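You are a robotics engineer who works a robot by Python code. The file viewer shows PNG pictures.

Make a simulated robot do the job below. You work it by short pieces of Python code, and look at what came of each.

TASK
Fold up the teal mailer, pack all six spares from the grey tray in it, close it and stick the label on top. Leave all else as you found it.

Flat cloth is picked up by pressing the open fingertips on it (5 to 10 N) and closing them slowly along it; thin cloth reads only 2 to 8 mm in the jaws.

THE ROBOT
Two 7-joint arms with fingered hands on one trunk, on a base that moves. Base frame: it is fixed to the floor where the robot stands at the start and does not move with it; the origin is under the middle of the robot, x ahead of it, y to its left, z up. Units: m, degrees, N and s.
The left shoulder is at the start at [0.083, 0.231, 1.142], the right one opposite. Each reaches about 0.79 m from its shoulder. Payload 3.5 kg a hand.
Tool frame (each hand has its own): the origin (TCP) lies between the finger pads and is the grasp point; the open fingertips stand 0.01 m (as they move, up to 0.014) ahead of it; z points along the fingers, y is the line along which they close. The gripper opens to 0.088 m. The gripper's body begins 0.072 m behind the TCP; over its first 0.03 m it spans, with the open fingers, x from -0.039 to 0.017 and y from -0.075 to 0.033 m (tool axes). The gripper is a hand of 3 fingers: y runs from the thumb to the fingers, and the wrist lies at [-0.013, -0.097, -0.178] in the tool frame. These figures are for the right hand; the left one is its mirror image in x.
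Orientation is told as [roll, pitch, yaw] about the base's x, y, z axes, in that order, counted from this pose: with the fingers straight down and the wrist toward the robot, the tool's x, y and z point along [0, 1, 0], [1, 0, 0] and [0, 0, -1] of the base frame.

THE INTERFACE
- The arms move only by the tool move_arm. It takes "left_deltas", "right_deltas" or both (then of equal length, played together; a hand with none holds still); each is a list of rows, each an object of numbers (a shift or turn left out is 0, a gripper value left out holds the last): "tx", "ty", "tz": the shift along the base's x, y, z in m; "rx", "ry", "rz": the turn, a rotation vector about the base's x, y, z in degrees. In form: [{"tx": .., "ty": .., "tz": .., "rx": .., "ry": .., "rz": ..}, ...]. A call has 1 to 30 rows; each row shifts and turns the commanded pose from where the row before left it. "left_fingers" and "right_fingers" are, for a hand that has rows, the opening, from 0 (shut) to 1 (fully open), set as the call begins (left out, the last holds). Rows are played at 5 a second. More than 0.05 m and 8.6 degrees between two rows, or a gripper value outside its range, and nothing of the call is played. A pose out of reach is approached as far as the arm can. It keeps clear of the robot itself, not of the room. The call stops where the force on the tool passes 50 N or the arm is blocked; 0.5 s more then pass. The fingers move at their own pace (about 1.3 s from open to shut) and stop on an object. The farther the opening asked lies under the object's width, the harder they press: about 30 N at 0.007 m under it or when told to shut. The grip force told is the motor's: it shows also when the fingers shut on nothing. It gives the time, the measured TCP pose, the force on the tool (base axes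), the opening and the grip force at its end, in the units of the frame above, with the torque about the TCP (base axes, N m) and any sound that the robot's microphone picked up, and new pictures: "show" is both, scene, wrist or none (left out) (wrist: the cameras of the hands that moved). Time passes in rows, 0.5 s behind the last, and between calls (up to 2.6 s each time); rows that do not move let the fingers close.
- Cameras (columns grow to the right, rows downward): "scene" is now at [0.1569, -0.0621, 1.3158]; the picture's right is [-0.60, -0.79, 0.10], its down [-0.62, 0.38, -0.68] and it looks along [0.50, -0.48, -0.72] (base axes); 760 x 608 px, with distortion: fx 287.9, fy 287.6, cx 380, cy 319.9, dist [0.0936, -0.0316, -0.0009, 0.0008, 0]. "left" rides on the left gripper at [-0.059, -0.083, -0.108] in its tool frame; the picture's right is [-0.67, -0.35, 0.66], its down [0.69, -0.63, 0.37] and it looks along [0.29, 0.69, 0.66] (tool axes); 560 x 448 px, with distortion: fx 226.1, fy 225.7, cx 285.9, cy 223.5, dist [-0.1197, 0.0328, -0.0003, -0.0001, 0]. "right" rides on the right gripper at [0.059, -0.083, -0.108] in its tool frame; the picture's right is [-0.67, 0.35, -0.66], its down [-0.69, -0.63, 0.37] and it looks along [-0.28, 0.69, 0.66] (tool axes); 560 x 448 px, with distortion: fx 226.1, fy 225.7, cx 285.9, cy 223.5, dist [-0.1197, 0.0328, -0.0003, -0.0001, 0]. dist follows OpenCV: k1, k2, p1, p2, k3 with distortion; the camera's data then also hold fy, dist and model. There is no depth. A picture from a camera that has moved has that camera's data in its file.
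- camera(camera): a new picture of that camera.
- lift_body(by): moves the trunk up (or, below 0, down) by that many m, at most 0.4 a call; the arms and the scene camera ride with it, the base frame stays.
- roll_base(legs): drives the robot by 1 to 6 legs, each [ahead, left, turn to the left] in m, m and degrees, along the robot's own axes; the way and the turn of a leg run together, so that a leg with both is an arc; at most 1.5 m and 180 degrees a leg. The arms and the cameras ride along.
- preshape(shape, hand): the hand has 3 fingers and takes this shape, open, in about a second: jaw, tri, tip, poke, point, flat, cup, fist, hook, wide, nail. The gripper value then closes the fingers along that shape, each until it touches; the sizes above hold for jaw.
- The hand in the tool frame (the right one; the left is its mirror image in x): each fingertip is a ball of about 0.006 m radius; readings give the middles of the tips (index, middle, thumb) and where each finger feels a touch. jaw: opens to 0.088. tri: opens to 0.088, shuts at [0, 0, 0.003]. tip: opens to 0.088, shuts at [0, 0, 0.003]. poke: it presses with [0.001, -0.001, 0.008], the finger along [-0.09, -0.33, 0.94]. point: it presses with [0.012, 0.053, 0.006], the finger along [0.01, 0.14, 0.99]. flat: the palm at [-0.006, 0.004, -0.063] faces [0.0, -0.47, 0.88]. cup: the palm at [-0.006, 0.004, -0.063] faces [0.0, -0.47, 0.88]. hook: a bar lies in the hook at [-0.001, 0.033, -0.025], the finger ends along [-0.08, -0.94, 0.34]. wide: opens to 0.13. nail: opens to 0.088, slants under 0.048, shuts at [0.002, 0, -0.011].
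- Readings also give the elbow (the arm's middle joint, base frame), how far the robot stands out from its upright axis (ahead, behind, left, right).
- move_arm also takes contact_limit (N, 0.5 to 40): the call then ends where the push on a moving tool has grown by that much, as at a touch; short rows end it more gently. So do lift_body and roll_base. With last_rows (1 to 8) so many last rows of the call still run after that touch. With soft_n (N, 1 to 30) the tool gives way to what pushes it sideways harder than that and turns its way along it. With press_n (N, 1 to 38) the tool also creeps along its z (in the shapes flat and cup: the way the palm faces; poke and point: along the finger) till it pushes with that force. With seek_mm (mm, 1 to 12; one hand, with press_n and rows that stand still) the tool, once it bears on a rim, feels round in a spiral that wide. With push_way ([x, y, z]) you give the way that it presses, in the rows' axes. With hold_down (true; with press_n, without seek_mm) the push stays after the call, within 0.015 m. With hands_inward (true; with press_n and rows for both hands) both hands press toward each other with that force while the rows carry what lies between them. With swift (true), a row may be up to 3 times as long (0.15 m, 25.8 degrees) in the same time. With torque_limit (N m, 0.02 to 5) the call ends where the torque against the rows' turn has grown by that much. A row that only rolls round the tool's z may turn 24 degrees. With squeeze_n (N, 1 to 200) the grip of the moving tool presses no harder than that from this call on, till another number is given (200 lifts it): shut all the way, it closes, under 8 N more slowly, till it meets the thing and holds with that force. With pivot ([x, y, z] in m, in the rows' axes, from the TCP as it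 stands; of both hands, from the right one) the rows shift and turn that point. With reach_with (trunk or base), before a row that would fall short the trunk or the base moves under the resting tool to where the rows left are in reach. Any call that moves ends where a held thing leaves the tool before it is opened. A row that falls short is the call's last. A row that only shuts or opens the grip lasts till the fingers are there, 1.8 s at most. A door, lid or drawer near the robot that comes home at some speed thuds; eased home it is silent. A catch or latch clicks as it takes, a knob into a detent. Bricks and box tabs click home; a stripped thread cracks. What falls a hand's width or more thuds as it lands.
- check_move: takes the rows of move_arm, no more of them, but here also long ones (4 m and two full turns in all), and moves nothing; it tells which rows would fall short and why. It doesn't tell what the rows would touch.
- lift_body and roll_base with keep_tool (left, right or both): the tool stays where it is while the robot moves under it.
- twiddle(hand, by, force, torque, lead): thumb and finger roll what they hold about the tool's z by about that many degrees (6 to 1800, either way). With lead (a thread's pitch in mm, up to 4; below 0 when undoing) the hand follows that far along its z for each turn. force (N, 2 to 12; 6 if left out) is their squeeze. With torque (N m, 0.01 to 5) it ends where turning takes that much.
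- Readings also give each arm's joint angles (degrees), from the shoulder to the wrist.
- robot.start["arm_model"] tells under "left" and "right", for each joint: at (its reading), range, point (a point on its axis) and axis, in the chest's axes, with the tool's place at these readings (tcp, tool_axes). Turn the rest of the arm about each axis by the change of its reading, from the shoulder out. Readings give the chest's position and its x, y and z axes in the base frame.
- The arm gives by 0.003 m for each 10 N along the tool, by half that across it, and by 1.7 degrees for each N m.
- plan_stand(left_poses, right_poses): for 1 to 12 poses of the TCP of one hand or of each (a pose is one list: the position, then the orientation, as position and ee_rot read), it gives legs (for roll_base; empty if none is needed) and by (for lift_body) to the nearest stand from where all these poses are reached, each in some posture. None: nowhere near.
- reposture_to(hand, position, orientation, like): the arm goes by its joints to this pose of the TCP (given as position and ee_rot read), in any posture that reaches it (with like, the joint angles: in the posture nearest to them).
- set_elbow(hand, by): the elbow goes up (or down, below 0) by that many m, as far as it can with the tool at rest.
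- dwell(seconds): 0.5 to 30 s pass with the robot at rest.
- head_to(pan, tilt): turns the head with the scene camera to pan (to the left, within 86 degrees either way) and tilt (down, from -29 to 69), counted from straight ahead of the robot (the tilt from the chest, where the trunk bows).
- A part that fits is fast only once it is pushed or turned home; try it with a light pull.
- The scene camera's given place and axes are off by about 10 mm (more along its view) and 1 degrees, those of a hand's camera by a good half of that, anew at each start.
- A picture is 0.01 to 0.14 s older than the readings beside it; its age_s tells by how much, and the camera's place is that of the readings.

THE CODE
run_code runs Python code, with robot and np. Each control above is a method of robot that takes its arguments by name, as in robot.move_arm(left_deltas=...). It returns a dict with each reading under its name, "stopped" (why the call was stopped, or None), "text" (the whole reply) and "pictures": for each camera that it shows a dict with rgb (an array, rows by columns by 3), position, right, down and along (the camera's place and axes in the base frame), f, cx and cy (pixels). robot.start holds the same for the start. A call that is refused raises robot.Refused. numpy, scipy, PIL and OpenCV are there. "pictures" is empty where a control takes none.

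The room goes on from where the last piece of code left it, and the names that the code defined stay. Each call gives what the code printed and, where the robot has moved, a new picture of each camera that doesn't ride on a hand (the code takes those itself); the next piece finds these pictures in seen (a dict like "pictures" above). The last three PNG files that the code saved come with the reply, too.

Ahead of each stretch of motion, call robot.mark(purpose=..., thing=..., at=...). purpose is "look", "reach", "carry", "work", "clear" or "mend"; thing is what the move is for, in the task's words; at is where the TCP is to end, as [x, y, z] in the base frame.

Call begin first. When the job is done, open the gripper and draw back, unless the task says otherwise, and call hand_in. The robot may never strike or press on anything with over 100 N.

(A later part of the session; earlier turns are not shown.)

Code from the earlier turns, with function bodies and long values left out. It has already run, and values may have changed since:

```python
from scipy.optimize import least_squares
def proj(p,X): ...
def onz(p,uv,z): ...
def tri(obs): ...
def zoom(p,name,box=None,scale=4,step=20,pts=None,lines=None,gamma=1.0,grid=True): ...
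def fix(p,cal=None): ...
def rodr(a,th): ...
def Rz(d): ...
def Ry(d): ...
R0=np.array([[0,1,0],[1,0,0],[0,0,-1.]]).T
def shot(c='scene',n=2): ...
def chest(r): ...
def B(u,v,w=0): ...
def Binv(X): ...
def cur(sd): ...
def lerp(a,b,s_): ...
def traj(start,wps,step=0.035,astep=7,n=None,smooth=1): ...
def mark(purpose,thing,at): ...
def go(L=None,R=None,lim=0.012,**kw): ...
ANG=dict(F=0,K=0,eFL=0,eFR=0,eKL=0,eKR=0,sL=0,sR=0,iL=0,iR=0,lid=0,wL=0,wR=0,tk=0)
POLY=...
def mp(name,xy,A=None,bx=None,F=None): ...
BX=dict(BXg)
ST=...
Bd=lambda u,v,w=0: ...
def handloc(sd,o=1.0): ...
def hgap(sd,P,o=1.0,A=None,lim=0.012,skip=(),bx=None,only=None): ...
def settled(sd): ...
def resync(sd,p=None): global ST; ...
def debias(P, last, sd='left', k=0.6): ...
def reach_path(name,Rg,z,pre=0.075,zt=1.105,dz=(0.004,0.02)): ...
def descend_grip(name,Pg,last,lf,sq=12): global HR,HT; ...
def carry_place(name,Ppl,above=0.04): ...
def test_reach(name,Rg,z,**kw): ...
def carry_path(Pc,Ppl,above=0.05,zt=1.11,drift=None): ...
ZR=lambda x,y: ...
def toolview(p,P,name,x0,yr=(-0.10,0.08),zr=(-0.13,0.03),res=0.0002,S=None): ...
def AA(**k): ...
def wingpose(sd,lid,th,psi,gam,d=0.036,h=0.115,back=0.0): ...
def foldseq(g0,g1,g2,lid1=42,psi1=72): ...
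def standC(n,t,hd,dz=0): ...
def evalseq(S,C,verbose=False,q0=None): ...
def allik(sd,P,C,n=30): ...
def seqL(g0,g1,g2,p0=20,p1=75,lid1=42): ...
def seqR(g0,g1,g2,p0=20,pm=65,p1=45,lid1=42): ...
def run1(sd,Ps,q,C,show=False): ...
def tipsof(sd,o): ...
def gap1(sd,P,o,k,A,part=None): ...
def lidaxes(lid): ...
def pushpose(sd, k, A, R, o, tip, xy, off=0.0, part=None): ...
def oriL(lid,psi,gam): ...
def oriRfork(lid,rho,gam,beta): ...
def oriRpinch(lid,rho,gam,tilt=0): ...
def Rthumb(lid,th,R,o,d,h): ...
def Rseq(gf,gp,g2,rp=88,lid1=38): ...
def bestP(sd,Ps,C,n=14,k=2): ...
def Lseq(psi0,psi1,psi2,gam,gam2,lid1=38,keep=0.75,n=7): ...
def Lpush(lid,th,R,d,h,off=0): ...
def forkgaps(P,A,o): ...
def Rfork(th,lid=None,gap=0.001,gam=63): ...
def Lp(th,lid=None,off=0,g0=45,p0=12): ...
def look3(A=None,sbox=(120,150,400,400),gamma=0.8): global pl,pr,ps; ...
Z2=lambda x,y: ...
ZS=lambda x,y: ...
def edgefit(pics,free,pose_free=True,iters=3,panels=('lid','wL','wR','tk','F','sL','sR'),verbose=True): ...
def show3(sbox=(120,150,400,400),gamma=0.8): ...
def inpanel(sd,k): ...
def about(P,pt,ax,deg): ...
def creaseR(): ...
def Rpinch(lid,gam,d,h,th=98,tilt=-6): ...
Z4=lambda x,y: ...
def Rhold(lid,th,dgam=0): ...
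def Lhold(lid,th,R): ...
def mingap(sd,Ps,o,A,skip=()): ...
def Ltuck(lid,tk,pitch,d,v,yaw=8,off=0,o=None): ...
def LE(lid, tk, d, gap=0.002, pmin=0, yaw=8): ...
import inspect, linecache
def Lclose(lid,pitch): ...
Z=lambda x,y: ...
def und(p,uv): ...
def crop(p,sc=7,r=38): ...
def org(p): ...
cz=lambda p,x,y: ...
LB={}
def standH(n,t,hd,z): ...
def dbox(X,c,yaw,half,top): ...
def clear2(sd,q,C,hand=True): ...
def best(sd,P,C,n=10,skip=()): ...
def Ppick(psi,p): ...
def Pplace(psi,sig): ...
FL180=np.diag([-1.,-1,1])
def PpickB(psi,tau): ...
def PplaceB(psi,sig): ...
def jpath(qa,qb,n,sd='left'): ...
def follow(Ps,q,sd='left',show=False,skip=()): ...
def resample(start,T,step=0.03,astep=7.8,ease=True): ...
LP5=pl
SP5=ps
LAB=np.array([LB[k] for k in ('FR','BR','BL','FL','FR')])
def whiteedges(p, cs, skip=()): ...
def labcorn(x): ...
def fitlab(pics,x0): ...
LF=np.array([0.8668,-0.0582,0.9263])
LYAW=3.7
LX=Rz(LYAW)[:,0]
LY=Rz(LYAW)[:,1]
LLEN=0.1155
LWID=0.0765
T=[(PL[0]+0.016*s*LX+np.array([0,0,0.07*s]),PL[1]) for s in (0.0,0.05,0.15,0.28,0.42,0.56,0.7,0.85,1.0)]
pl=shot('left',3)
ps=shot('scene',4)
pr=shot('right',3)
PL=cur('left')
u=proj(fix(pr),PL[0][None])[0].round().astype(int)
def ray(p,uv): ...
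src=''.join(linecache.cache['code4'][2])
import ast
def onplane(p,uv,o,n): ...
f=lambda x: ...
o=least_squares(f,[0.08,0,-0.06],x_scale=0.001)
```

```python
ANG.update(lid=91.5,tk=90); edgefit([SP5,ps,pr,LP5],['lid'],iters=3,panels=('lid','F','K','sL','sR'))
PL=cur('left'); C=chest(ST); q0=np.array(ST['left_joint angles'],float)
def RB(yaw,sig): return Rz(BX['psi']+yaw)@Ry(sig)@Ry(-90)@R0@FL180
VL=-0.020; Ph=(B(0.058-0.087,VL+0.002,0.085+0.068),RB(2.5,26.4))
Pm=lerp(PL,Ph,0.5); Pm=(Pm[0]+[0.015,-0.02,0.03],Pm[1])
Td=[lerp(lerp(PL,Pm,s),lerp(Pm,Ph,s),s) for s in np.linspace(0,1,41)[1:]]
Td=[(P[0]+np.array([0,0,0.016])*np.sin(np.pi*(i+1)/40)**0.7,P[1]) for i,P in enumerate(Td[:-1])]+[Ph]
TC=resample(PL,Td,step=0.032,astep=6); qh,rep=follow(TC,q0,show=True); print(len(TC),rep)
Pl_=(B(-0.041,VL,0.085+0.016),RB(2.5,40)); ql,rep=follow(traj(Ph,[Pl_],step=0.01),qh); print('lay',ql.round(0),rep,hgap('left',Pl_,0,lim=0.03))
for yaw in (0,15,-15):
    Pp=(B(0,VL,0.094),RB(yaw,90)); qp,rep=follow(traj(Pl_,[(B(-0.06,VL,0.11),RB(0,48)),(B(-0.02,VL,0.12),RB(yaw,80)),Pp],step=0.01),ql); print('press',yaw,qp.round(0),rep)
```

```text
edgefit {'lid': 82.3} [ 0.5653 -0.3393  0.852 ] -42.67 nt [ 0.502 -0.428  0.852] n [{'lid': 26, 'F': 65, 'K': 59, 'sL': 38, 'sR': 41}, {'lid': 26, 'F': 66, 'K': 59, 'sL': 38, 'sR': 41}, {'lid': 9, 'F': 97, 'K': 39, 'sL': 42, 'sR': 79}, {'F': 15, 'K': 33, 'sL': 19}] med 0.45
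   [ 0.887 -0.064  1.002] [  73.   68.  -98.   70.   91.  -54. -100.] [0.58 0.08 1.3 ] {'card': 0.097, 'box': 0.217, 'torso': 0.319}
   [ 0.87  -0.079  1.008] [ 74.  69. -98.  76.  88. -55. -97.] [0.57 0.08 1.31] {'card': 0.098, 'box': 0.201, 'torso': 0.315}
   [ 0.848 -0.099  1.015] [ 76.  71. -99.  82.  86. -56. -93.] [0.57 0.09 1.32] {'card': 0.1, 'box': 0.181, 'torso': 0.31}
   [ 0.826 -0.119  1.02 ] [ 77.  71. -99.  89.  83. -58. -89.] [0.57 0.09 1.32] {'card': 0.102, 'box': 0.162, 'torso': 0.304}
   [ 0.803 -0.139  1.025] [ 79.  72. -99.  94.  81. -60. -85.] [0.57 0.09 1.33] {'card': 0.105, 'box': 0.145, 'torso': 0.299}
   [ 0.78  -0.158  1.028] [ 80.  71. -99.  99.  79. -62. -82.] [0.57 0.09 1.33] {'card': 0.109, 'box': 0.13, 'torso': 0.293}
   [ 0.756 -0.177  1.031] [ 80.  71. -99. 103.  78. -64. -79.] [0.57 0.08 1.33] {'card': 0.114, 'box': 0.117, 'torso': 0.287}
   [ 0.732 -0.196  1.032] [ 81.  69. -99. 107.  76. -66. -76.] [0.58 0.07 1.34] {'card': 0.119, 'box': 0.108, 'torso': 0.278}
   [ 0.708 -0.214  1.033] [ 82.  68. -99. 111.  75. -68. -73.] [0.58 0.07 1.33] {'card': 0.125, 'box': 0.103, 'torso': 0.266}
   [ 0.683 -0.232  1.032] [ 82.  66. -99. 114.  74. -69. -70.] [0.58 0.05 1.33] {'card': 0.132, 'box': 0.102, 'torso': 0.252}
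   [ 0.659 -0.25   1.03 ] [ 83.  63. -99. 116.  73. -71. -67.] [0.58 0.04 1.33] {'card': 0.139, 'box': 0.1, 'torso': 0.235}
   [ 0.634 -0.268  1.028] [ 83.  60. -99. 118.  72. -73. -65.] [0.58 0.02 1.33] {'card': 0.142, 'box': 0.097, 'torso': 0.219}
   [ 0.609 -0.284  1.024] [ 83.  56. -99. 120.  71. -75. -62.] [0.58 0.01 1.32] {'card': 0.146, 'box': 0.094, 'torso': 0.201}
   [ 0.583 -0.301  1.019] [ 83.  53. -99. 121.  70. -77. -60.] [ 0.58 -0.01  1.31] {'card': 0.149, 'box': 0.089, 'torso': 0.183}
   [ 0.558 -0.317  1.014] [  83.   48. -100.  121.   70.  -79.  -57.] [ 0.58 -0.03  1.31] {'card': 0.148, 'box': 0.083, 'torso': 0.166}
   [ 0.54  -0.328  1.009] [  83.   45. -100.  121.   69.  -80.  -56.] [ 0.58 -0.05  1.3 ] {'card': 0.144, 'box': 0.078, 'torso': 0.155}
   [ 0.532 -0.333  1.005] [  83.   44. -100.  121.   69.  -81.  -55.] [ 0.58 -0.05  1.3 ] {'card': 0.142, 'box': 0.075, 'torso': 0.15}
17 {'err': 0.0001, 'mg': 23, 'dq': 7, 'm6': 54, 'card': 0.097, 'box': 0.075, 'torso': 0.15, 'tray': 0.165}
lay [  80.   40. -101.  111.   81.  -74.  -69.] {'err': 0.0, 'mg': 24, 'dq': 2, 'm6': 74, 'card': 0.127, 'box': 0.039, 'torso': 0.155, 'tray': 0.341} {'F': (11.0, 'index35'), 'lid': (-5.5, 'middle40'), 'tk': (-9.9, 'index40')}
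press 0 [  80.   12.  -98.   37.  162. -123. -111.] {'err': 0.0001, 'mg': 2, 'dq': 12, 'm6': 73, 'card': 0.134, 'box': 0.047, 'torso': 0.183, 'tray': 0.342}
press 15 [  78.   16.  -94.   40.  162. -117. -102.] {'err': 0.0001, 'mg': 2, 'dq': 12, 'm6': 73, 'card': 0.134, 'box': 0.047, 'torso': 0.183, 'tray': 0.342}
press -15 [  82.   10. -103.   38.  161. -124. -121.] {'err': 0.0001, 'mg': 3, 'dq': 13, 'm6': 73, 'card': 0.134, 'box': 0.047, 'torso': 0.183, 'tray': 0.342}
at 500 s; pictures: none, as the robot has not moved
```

```python
ANG.update(lid=91.0)
mark('carry','label',Ph[0])
r=go(L=TC)
pl=shot('left',4); ps=shot('scene',4); pr=shot('right',4); PL=cur('left'); print(ST['left_fingertips'],ST['left_touch'])
TGT=np.array([B(u,VL+v,0.0845) for u,v in ((-0.058,-0.038),(0.058,-0.038),(0.058,0.038),(-0.058,0.038),(-0.058,-0.038))])
Wd=[mp('lid',np.c_[np.array(POLY['lid']+POLY['lid'][:1]),np.full(5,-0.0024)])]
dens=lambda Pn:np.concatenate([a+np.linspace(0,1,10)[:,None]*(b-a) for a,b in zip(Pn,Pn[1:])])
zoom(pl,'/tmp/z1.png',scale=2.2,step=20,gamma=0.9,lines=[proj(fix(pl),dens(w)) for w in Wd+[TGT]])
zoom(ps,'/tmp/z2.png',box=(170,260,370,410),scale=6,step=10,gamma=0.9,lines=[proj(fix(ps),dens(w)) for w in Wd+[TGT]])
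zoom(pr,'/tmp/z3.png',box=(220,90,350,210),scale=8,step=10,gamma=1.0,lines=[proj(fix(pr),dens(w)) for w in Wd+[TGT]])
```

```text
sim left 17 rows, err 0.000 margin 23 {'wall': 0.463, 'card': 0.097, 'table': 0.161, 'back': 0.186} [  83.   44. -100.  121.   69.  -81.  -55.] [ 0.58 -0.05  1.3 ]
t 504.6 stopped: None
  left [0.5313, -0.3324, 1.004] [0.3, 63.9, 140.2] F [0.0, -0.6, 0.4] T [-0.01, -0.01, 0.0] gap 0.0 11.8 jaw
    q [83.0, 44.4, -100.1, 121.9, 67.8, -80.5, -54.7] elb [0.5804, -0.0519, 1.302] {'wall': 0.466, 'card': 0.143, 'table': 0.165, 'back': 0.401}
  >> left_touch: [[-0.0059, -0.0039, 0.0026], [0.009, -0.0021, 0.003], [-0.0004, -0.003, 0.0028]]
  >> left joints allow a turn about the tool's z of: [140.0, -170.0]
    box left [-0.0297 -0.018   0.152 ] miss mm [-0.5  0.5 -1. ]
[[-0.0057, -0.0003, 0.0035], [0.0093, 0.0019, 0.0034], [0.0, -0.007, 0.0024]] [[-0.0059, -0.0039, 0.0026], [0.009, -0.0021, 0.003], [-0.0004, -0.003, 0.0028]]
at 505 s; pictures: scene, z1.png, z2.png, z3.png
```

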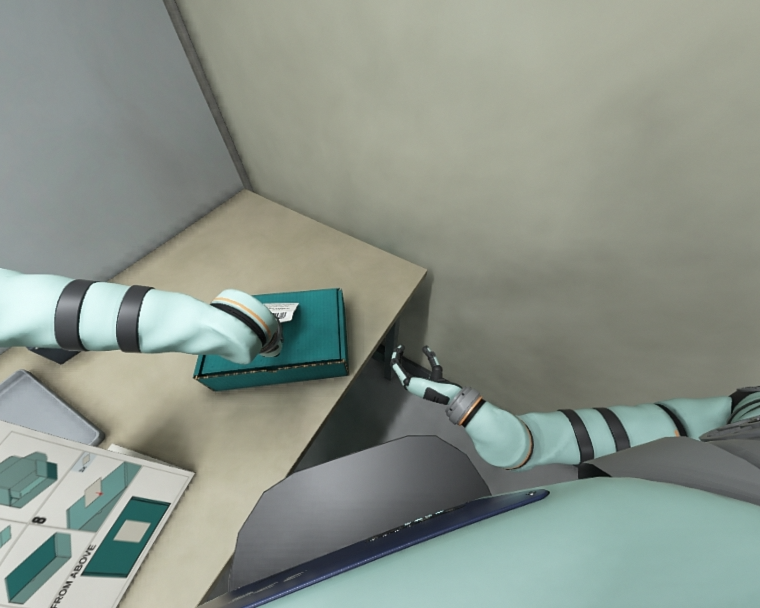

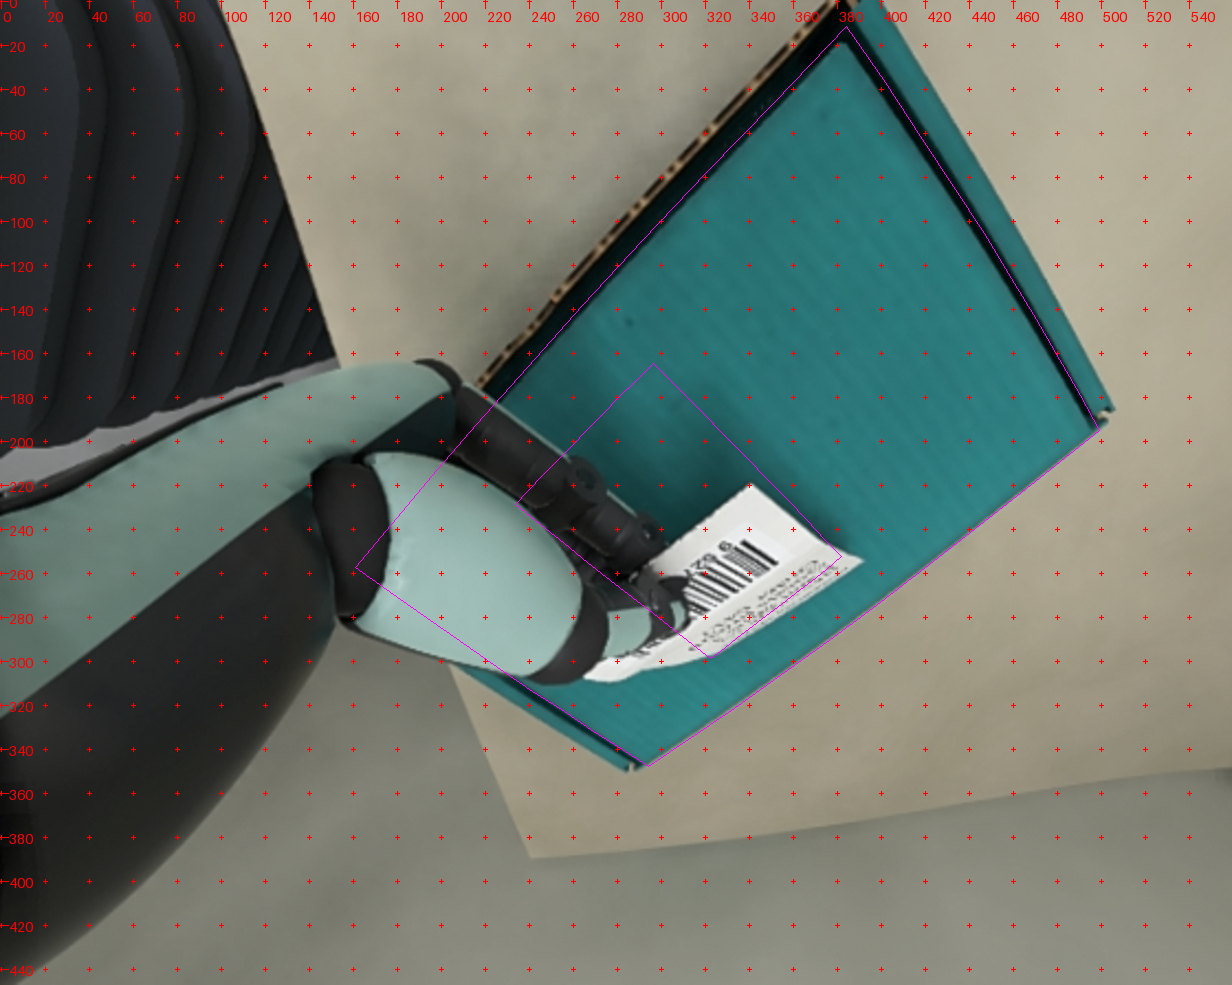

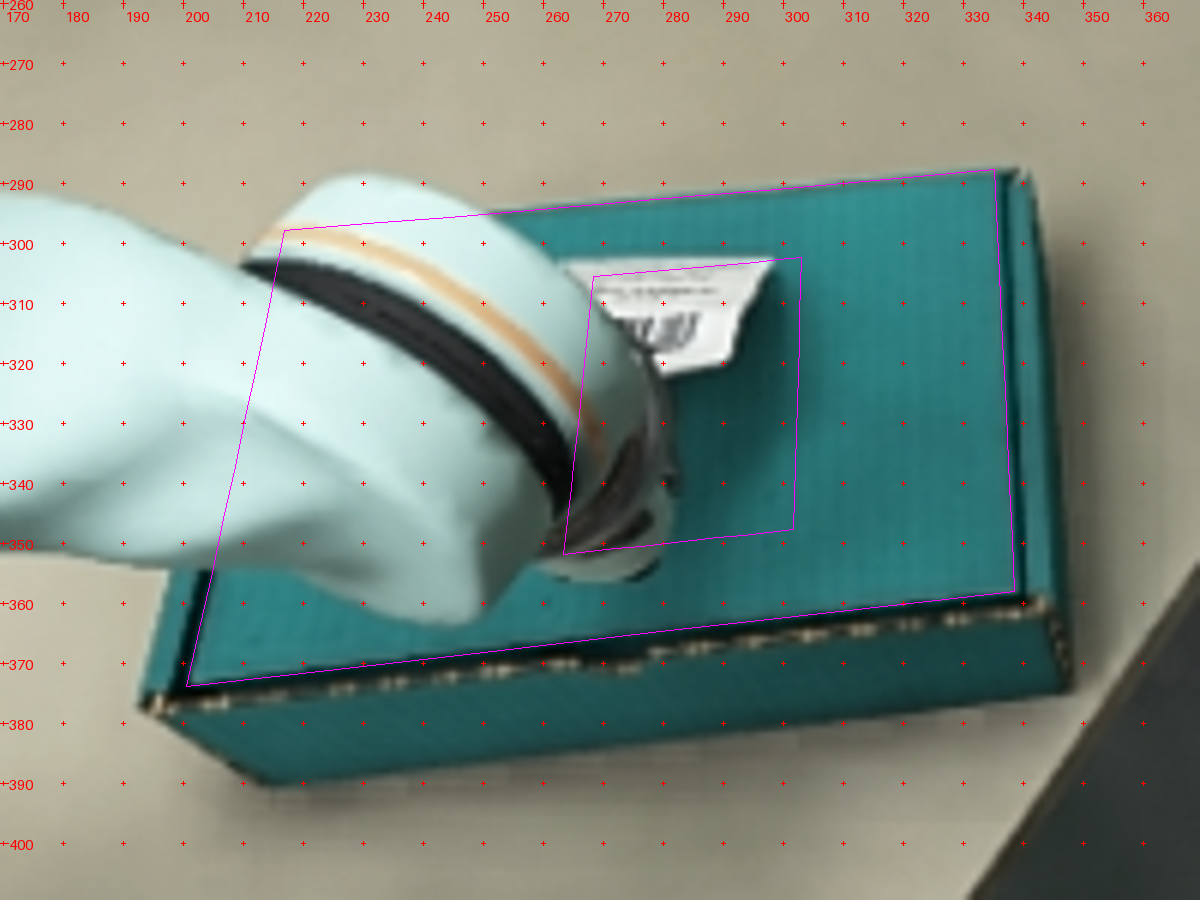

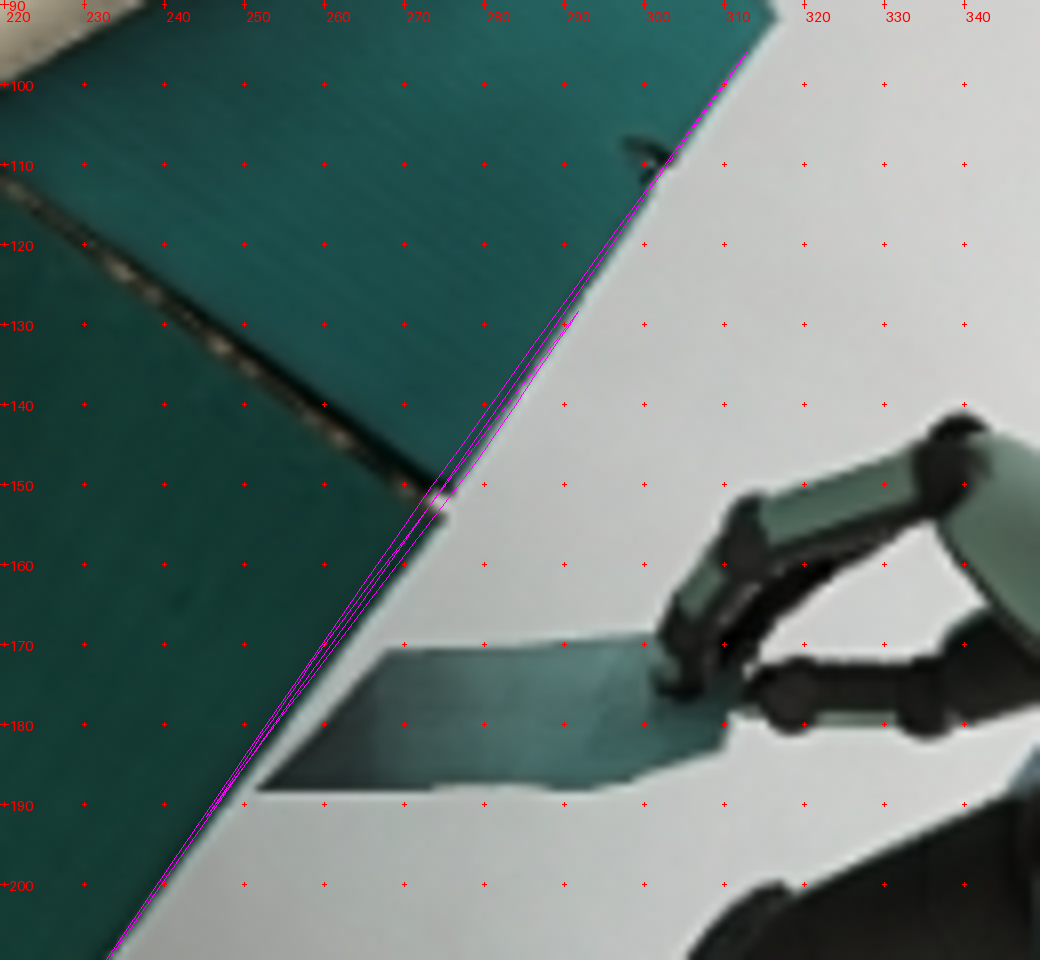

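```python
zoom(pl,'/tmp/z1.png',box=(250,205,405,320),scale=7.5,step=10,gamma=1.5)
for nm,ob in (('farR',[(ps,(298.7,302.3)),(pr,(251.3,188.3))]),('farL',[(pl,(392.3,254.3)),(pr,(267.7,170.8))]),('nearR',[(ps,(291.3,319.5)),(pr,(310,182.7))])):
    o=tri([(fix(p),np.array(u,float)) for p,u in ob]); LB[nm]=o[0]; print(nm,Binv(o[0]).round(4),o[1],[proj(fix(p),o[0][None])[0].round(1) for p in (pl,ps,pr)])
print('far edge',(Binv(LB['farL'])-Binv(LB['farR'])).round(4),np.linalg.norm(LB['farL']-LB['farR']))
c,d=fix(pl)['position'],ray(fix(pl),np.array([341,219.]))
ss=np.linspace(0.05,0.25,400); X=c+ss[:,None]*d; i=np.abs(np.linalg.norm(X-LB['nearR'],axis=1)-LWID)
for k in np.argsort(i)[:4]: print('nearL?',Binv(X[k]).round(4),i[k].round(4))
print(Binv(PL[0]))
```

```text
farR [ 0.0534 -0.0489  0.0905] [0.8, 0.9] [array([327.4, 295.6]), array([298.2, 302.9]), array([251.1, 189.2])]
farL [0.0531 0.025  0.0988] [1.4, 0.6] [array([392. , 252.9]), array([262.7, 304. ]), array([267.7, 171.4])]
nearR [-0.0375 -0.0541  0.1592] [1.0, 1.2] [array([242.6, 300.4]), array([290.8, 320.4]), array([309.6, 183.8])]
far edge [-0.0004  0.0739  0.0083] 0.07438156666592884
nearL? [-0.0237  0.0174  0.1355] 0.0
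nearL? [-0.0429  0.0209  0.1728] 0.0001
nearL? [-0.0431  0.021   0.1733] 0.0001
nearL? [-0.024   0.0174  0.1359] 0.0001
[-0.0297 -0.018   0.152 ]
at 505 s; pictures: z1.png
```

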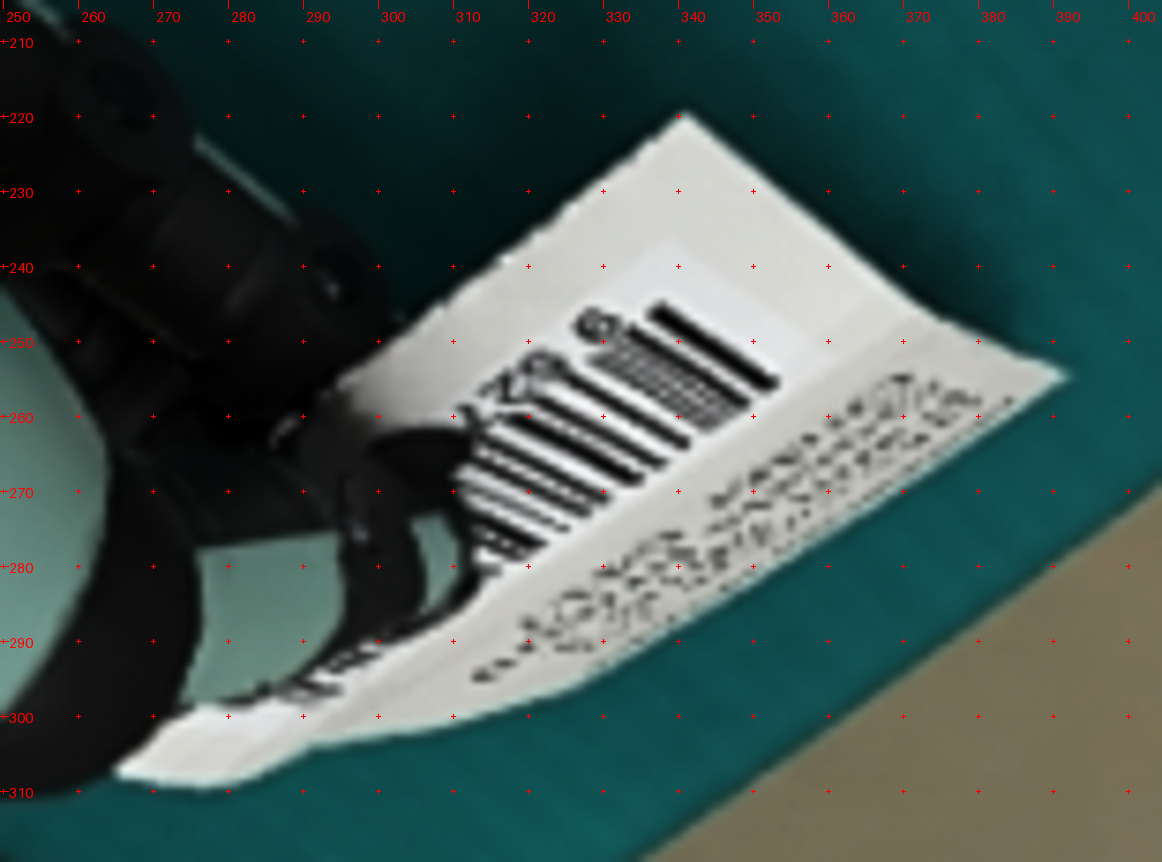

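```python
for uv in [(301,175),(301.3,169),(306,160),(310.2,153),(312,151.3),(322,148.7),(333.5,144.5),(336,141.5)]:
    print(uv,(Binv(onplane(pr,uv,B(0,-0.027,0),Bd(0,1,0)))-Binv(PL[0])).round(4))
print([ (Binv(PL[0]+PL[1]@np.array(t))-Binv(PL[0])).round(4) for t in ST['left_fingertips']])
for sig in (26,32,38,44):
    S_,N_=handloc('left',0.0); X=S_[:,:3]@RB(0,sig).T; lo=X[:,2]-S_[:,3]; print(sig,lo.min().round(4),N_[lo.argmin()])
```

```text
(301, 175) [ 0.0064 -0.009  -0.0077]
(301.3, 169) [-0.0034 -0.009  -0.0146]
(306, 160) [-0.0224 -0.009  -0.0192]
(310.2, 153) [-0.037 -0.009 -0.022]
(312, 151.3) [-0.0413 -0.009  -0.0217]
(322, 148.7) [-0.0556 -0.009  -0.0129]
(333.5, 144.5) [-0.0729 -0.009  -0.0046]
(336, 141.5) [-0.079  -0.009  -0.0051]
[array([ 0.003 ,  0.0058, -0.0013]), array([ 0.0026, -0.0092, -0.0032]), array([0.0052, 0.0002, 0.0052])]
26 -0.0202 index25
32 -0.017 index25
38 -0.014 index20
44 -0.0122 index5
at 505 s; pictures: none, as the robot has not moved
```

```python
LP9=pl; q0=np.array(ST['left_joint angles'],float)
def Play(u,w,sig,ro): return (B(u,-0.0185,w),rodr(Bd(1,0,0),np.radians(ro))@RB(2.8,sig))
T=[Play(*a) for a in ((-0.028,0.152,26.2,-2),(-0.026,0.151,26.2,-5),(-0.025,0.147,26.4,-7),(-0.0255,0.141,27,-7),(-0.030,0.134,28.5,-7),(-0.034,0.127,30.3,-7),(-0.037,0.120,32.2,-7),(-0.039,0.113,34.2,-7),(-0.0402,0.107,36.2,-7),(-0.041,0.102,38,-7))]
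print(follow(T,q0),hgap('left',T[-1],0,lim=0.02))
mark('carry','label',T[-1][0])
r=go(L=T,contact_limit=4)
def show4():
    zoom(pl,'/tmp/z1.png',box=(180,130,480,390),scale=4,step=20,gamma=1.1,lines=[proj(fix(pl),dens(w)) for w in Wd+[TGT]])
    zoom(ps,'/tmp/z2.png',box=(170,260,370,410),scale=6,step=10,gamma=0.9,lines=[proj(fix(ps),dens(w)) for w in Wd+[TGT]])
    zoom(pr,'/tmp/z3.png',box=(220,90,350,210),scale=8,step=10,gamma=1.0)
pl=shot('left',4); ps=shot('scene',4); pr=shot('right',4); PL=cur('left'); print(ST['left_fingertips'],ST['left_touch']); show4()
```

```text
(array([  78.1091,   44.9643, -100.0493,  114.131 ,   74.0374,  -65.1761,  -70.0824]), {'err': 0.0002, 'mg': 23, 'dq': 4, 'm6': 65, 'card': 0.12, 'box': 0.038, 'torso': 0.152, 'tray': 0.323}) {'F': (10.0, 'index40'), 'lid': (6.1, 'index15'), 'tk': (11.7, 'index35')}
sim left 10 rows, err 0.000 margin 23 {'wall': 0.463, 'card': 0.12, 'table': 0.126, 'back': 0.395} [  78.   45. -100.  114.   74.  -65.  -71.] [ 0.58 -0.04  1.28]
t 507.6 stopped: None
  left [0.5246, -0.3247, 0.9554] [11.1, 51.4, 148.8] F [-0.1, 0.7, -0.4] T [0.01, -0.03, -0.03] gap 0.0 12.3 jaw
    q [78.5, 45.4, -99.8, 114.6, 74.1, -65.5, -69.9] elb [0.5771, -0.0396, 1.279] {'wall': 0.465, 'card': 0.121, 'table': 0.129, 'back': 0.398}
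  >> left_touch: [[-0.0057, -0.0018, 0.0025], [0.0086, -0.0035, 0.0022], [-0.002, -0.0028, 0.0018]]
  >> left joints allow a turn about the tool's z of: [200.0, -170.0]
    box left [-0.0398 -0.0169  0.1034] miss mm [1.9 0.4 1.4]
[[-0.0061, 0.0005, 0.0023], [0.0088, 0.0011, 0.0021], [-0.0022, -0.0063, 0.0025]] [[-0.0057, -0.0018, 0.0025], [0.0086, -0.0035, 0.0022], [-0.002, -0.0028, 0.0018]]
at 508 s; pictures: scene, z1.png, z2.png, z3.png
```

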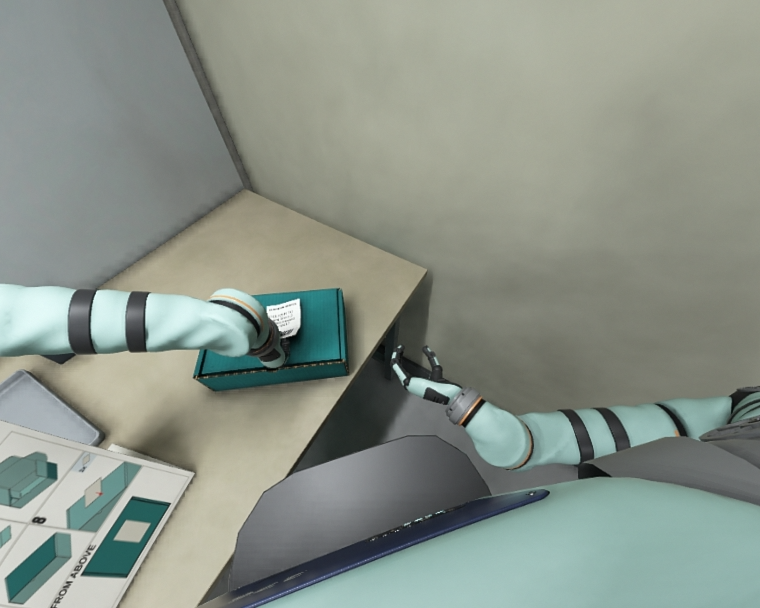

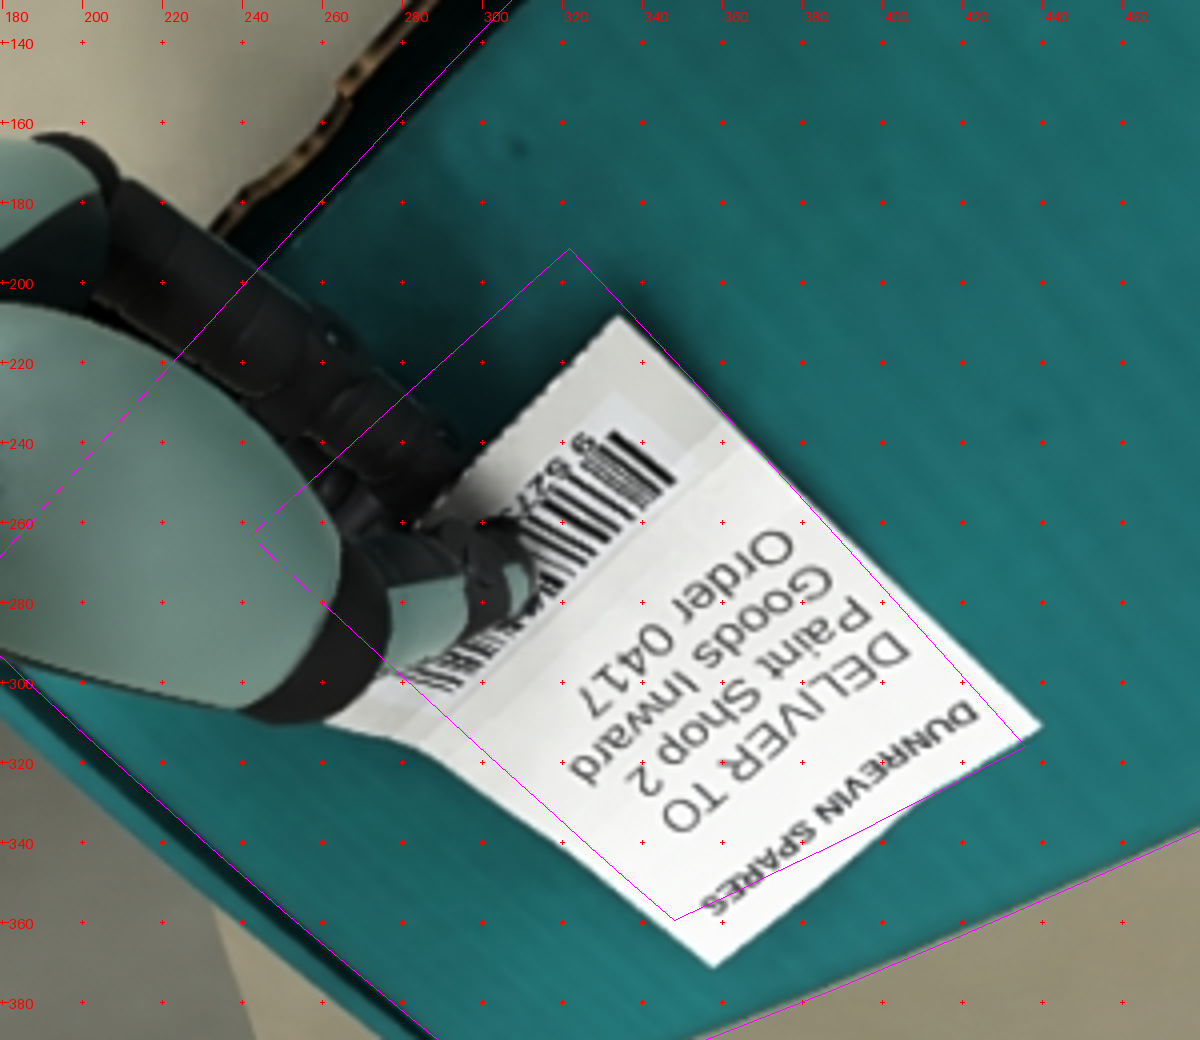

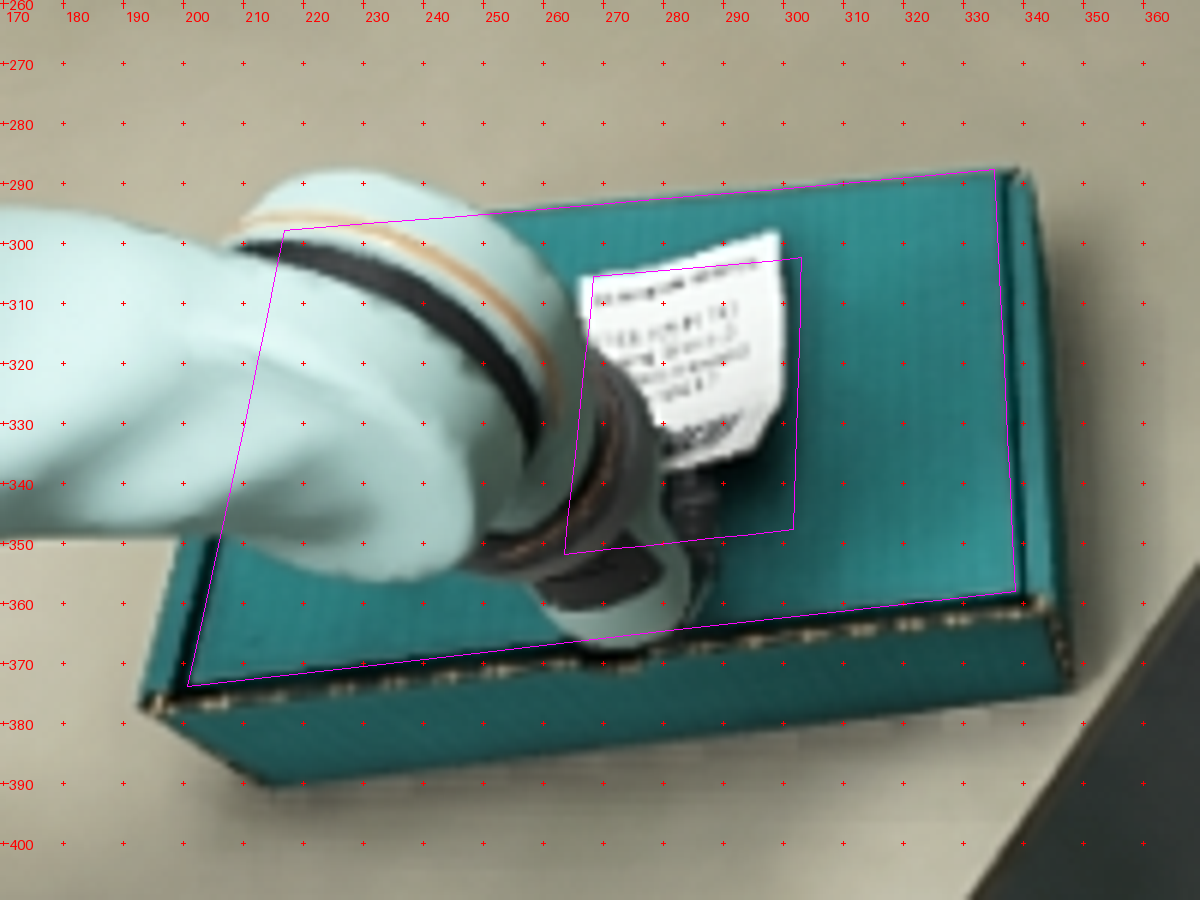

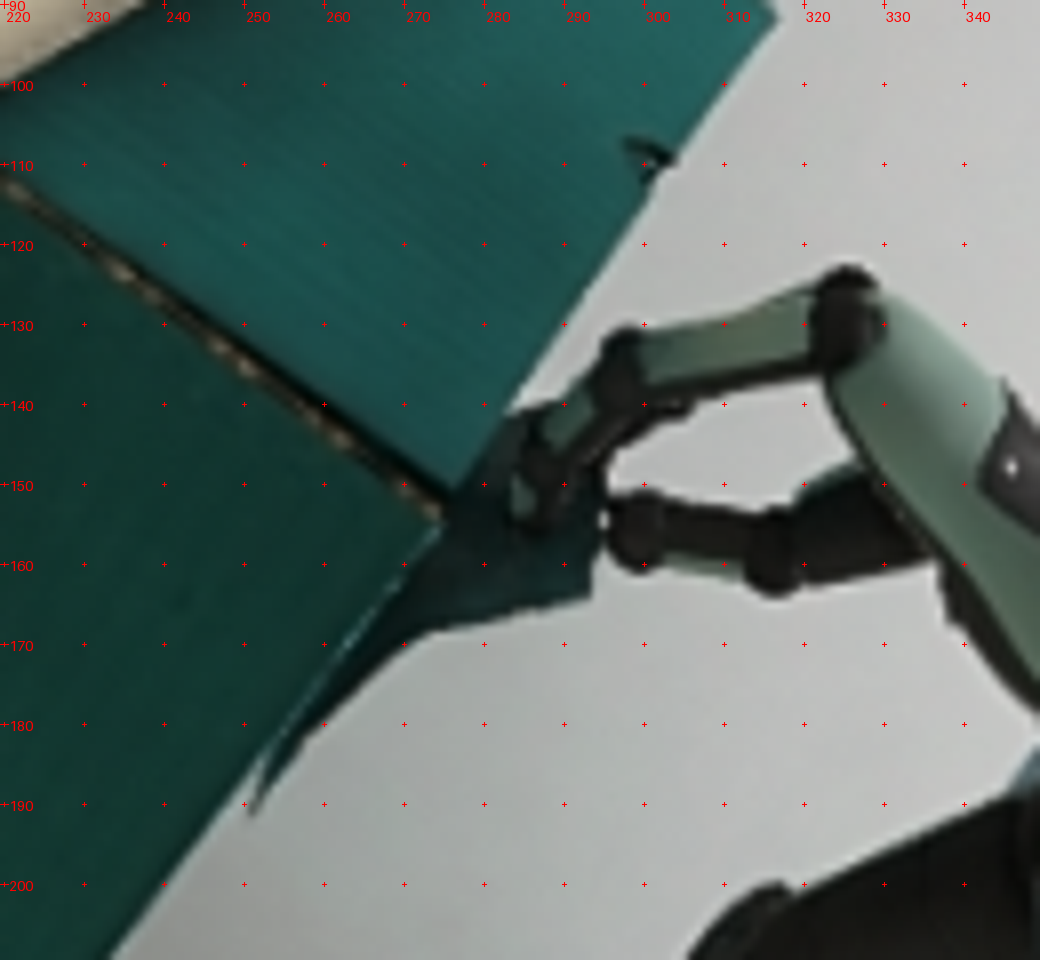

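```python
for nm,ob in (('farR',[(pl,(357.5,371.3)),(ps,(299.2,297.6)),(pr,(250.5,191.8))]),('farL',[(pl,(440,310.7)),(ps,(265.7,305.6))]),('farM',[(pl,(406,332)),(ps,(280,303.8))]),('nearR',[(ps,(295,335)),(pr,(293,164.3))]),('kinkR',[(pl,(281,315.5)),(ps,(299.8,327)),(pr,(272,168.7))])):
    o=tri([(fix(p),np.array(u,float)) for p,u in ob]); LB[nm]=o[0]; print(nm,Binv(o[0]).round(4),o[1])
print('nearL',Binv(onplane(pl,(334,208),B(0,0.021,0),Bd(0,1,0))).round(4))
for uv in ((298,131),(285,143),(283,152)): print(uv,Binv(onplane(pr,uv,B(0,-0.026,0),Bd(0,1,0))).round(4))
```

```text
farR [ 0.0616 -0.0509  0.0947] [1.6, 1.3, 1.9]
farL [0.0565 0.023  0.0855] [2.3, 0.6]
farM [ 0.0612 -0.0064  0.0824] [0.8, 0.2]
nearR [-0.0456 -0.0519  0.1179] [0.0, 0.0]
kinkR [-0.0158 -0.056   0.0978] [2.2, 0.2, 1.1]
nearL [-0.0507  0.021   0.106 ]
(298, 131) [-0.0819 -0.026   0.0931]
(285, 143) [-0.0517 -0.026   0.0889]
(283, 152) [-0.0364 -0.026   0.0954]
at 508 s; pictures: none, as the robot has not moved
```

```python
T=[(PL[0]+Bd(-0.001*s,-0.001*s,-0.003*s),rodr(Bd(1,0,0),np.radians(8.5*s))@rodr(Bd(0,1,0),np.radians(2*s))@PL[1]) for s in (0.25,0.55,0.85,1.0)]
mark('carry','label',T[-1][0])
r=go(L=T,contact_limit=4)
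pl=shot('left',4); ps=shot('scene',4); pr=shot('right',4); PL=cur('left'); print(ST['left_fingertips'],ST['left_touch']); show4()
```

```text
sim left 4 rows, err 0.000 margin 31 {'wall': 0.45, 'card': 0.124, 'table': 0.126, 'back': 0.401} [  82.   39. -103.  111.   81.  -73.  -67.] [ 0.57 -0.07  1.29]
t 508.9 stopped: None
  left [0.5218, -0.3271, 0.9521] [-2.6, 50.1, 138.2] F [1.2, 1.3, -0.5] T [-0.03, 0.04, 0.03] gap 0.0 12.4 jaw
    q [82.5, 39.5, -102.8, 111.5, 81.1, -73.6, -66.7] elb [0.5744, -0.0765, 1.2861] {'wall': 0.451, 'card': 0.139, 'table': 0.128, 'back': 0.41}
  >> left_touch: [[-0.0091, -0.0032, 0.0022], [0.0086, -0.0039, 0.0019], [-0.003, -0.0041, 0.0022]]
  >> left joints allow a turn about the tool's z of: [200.0, -170.0]
    box left [-0.0403 -0.0205  0.1001] miss mm [-1.4 -2.3 -0.3]
[[-0.0092, -0.0001, 0.003], [0.0087, -0.0005, 0.0013], [-0.0033, -0.0083, 0.0017]] [[-0.0091, -0.0032, 0.0022], [0.0086, -0.0039, 0.0019], [-0.003, -0.0041, 0.0022]]
at 509 s; pictures: scene, z1.png, z2.png, z3.png
```

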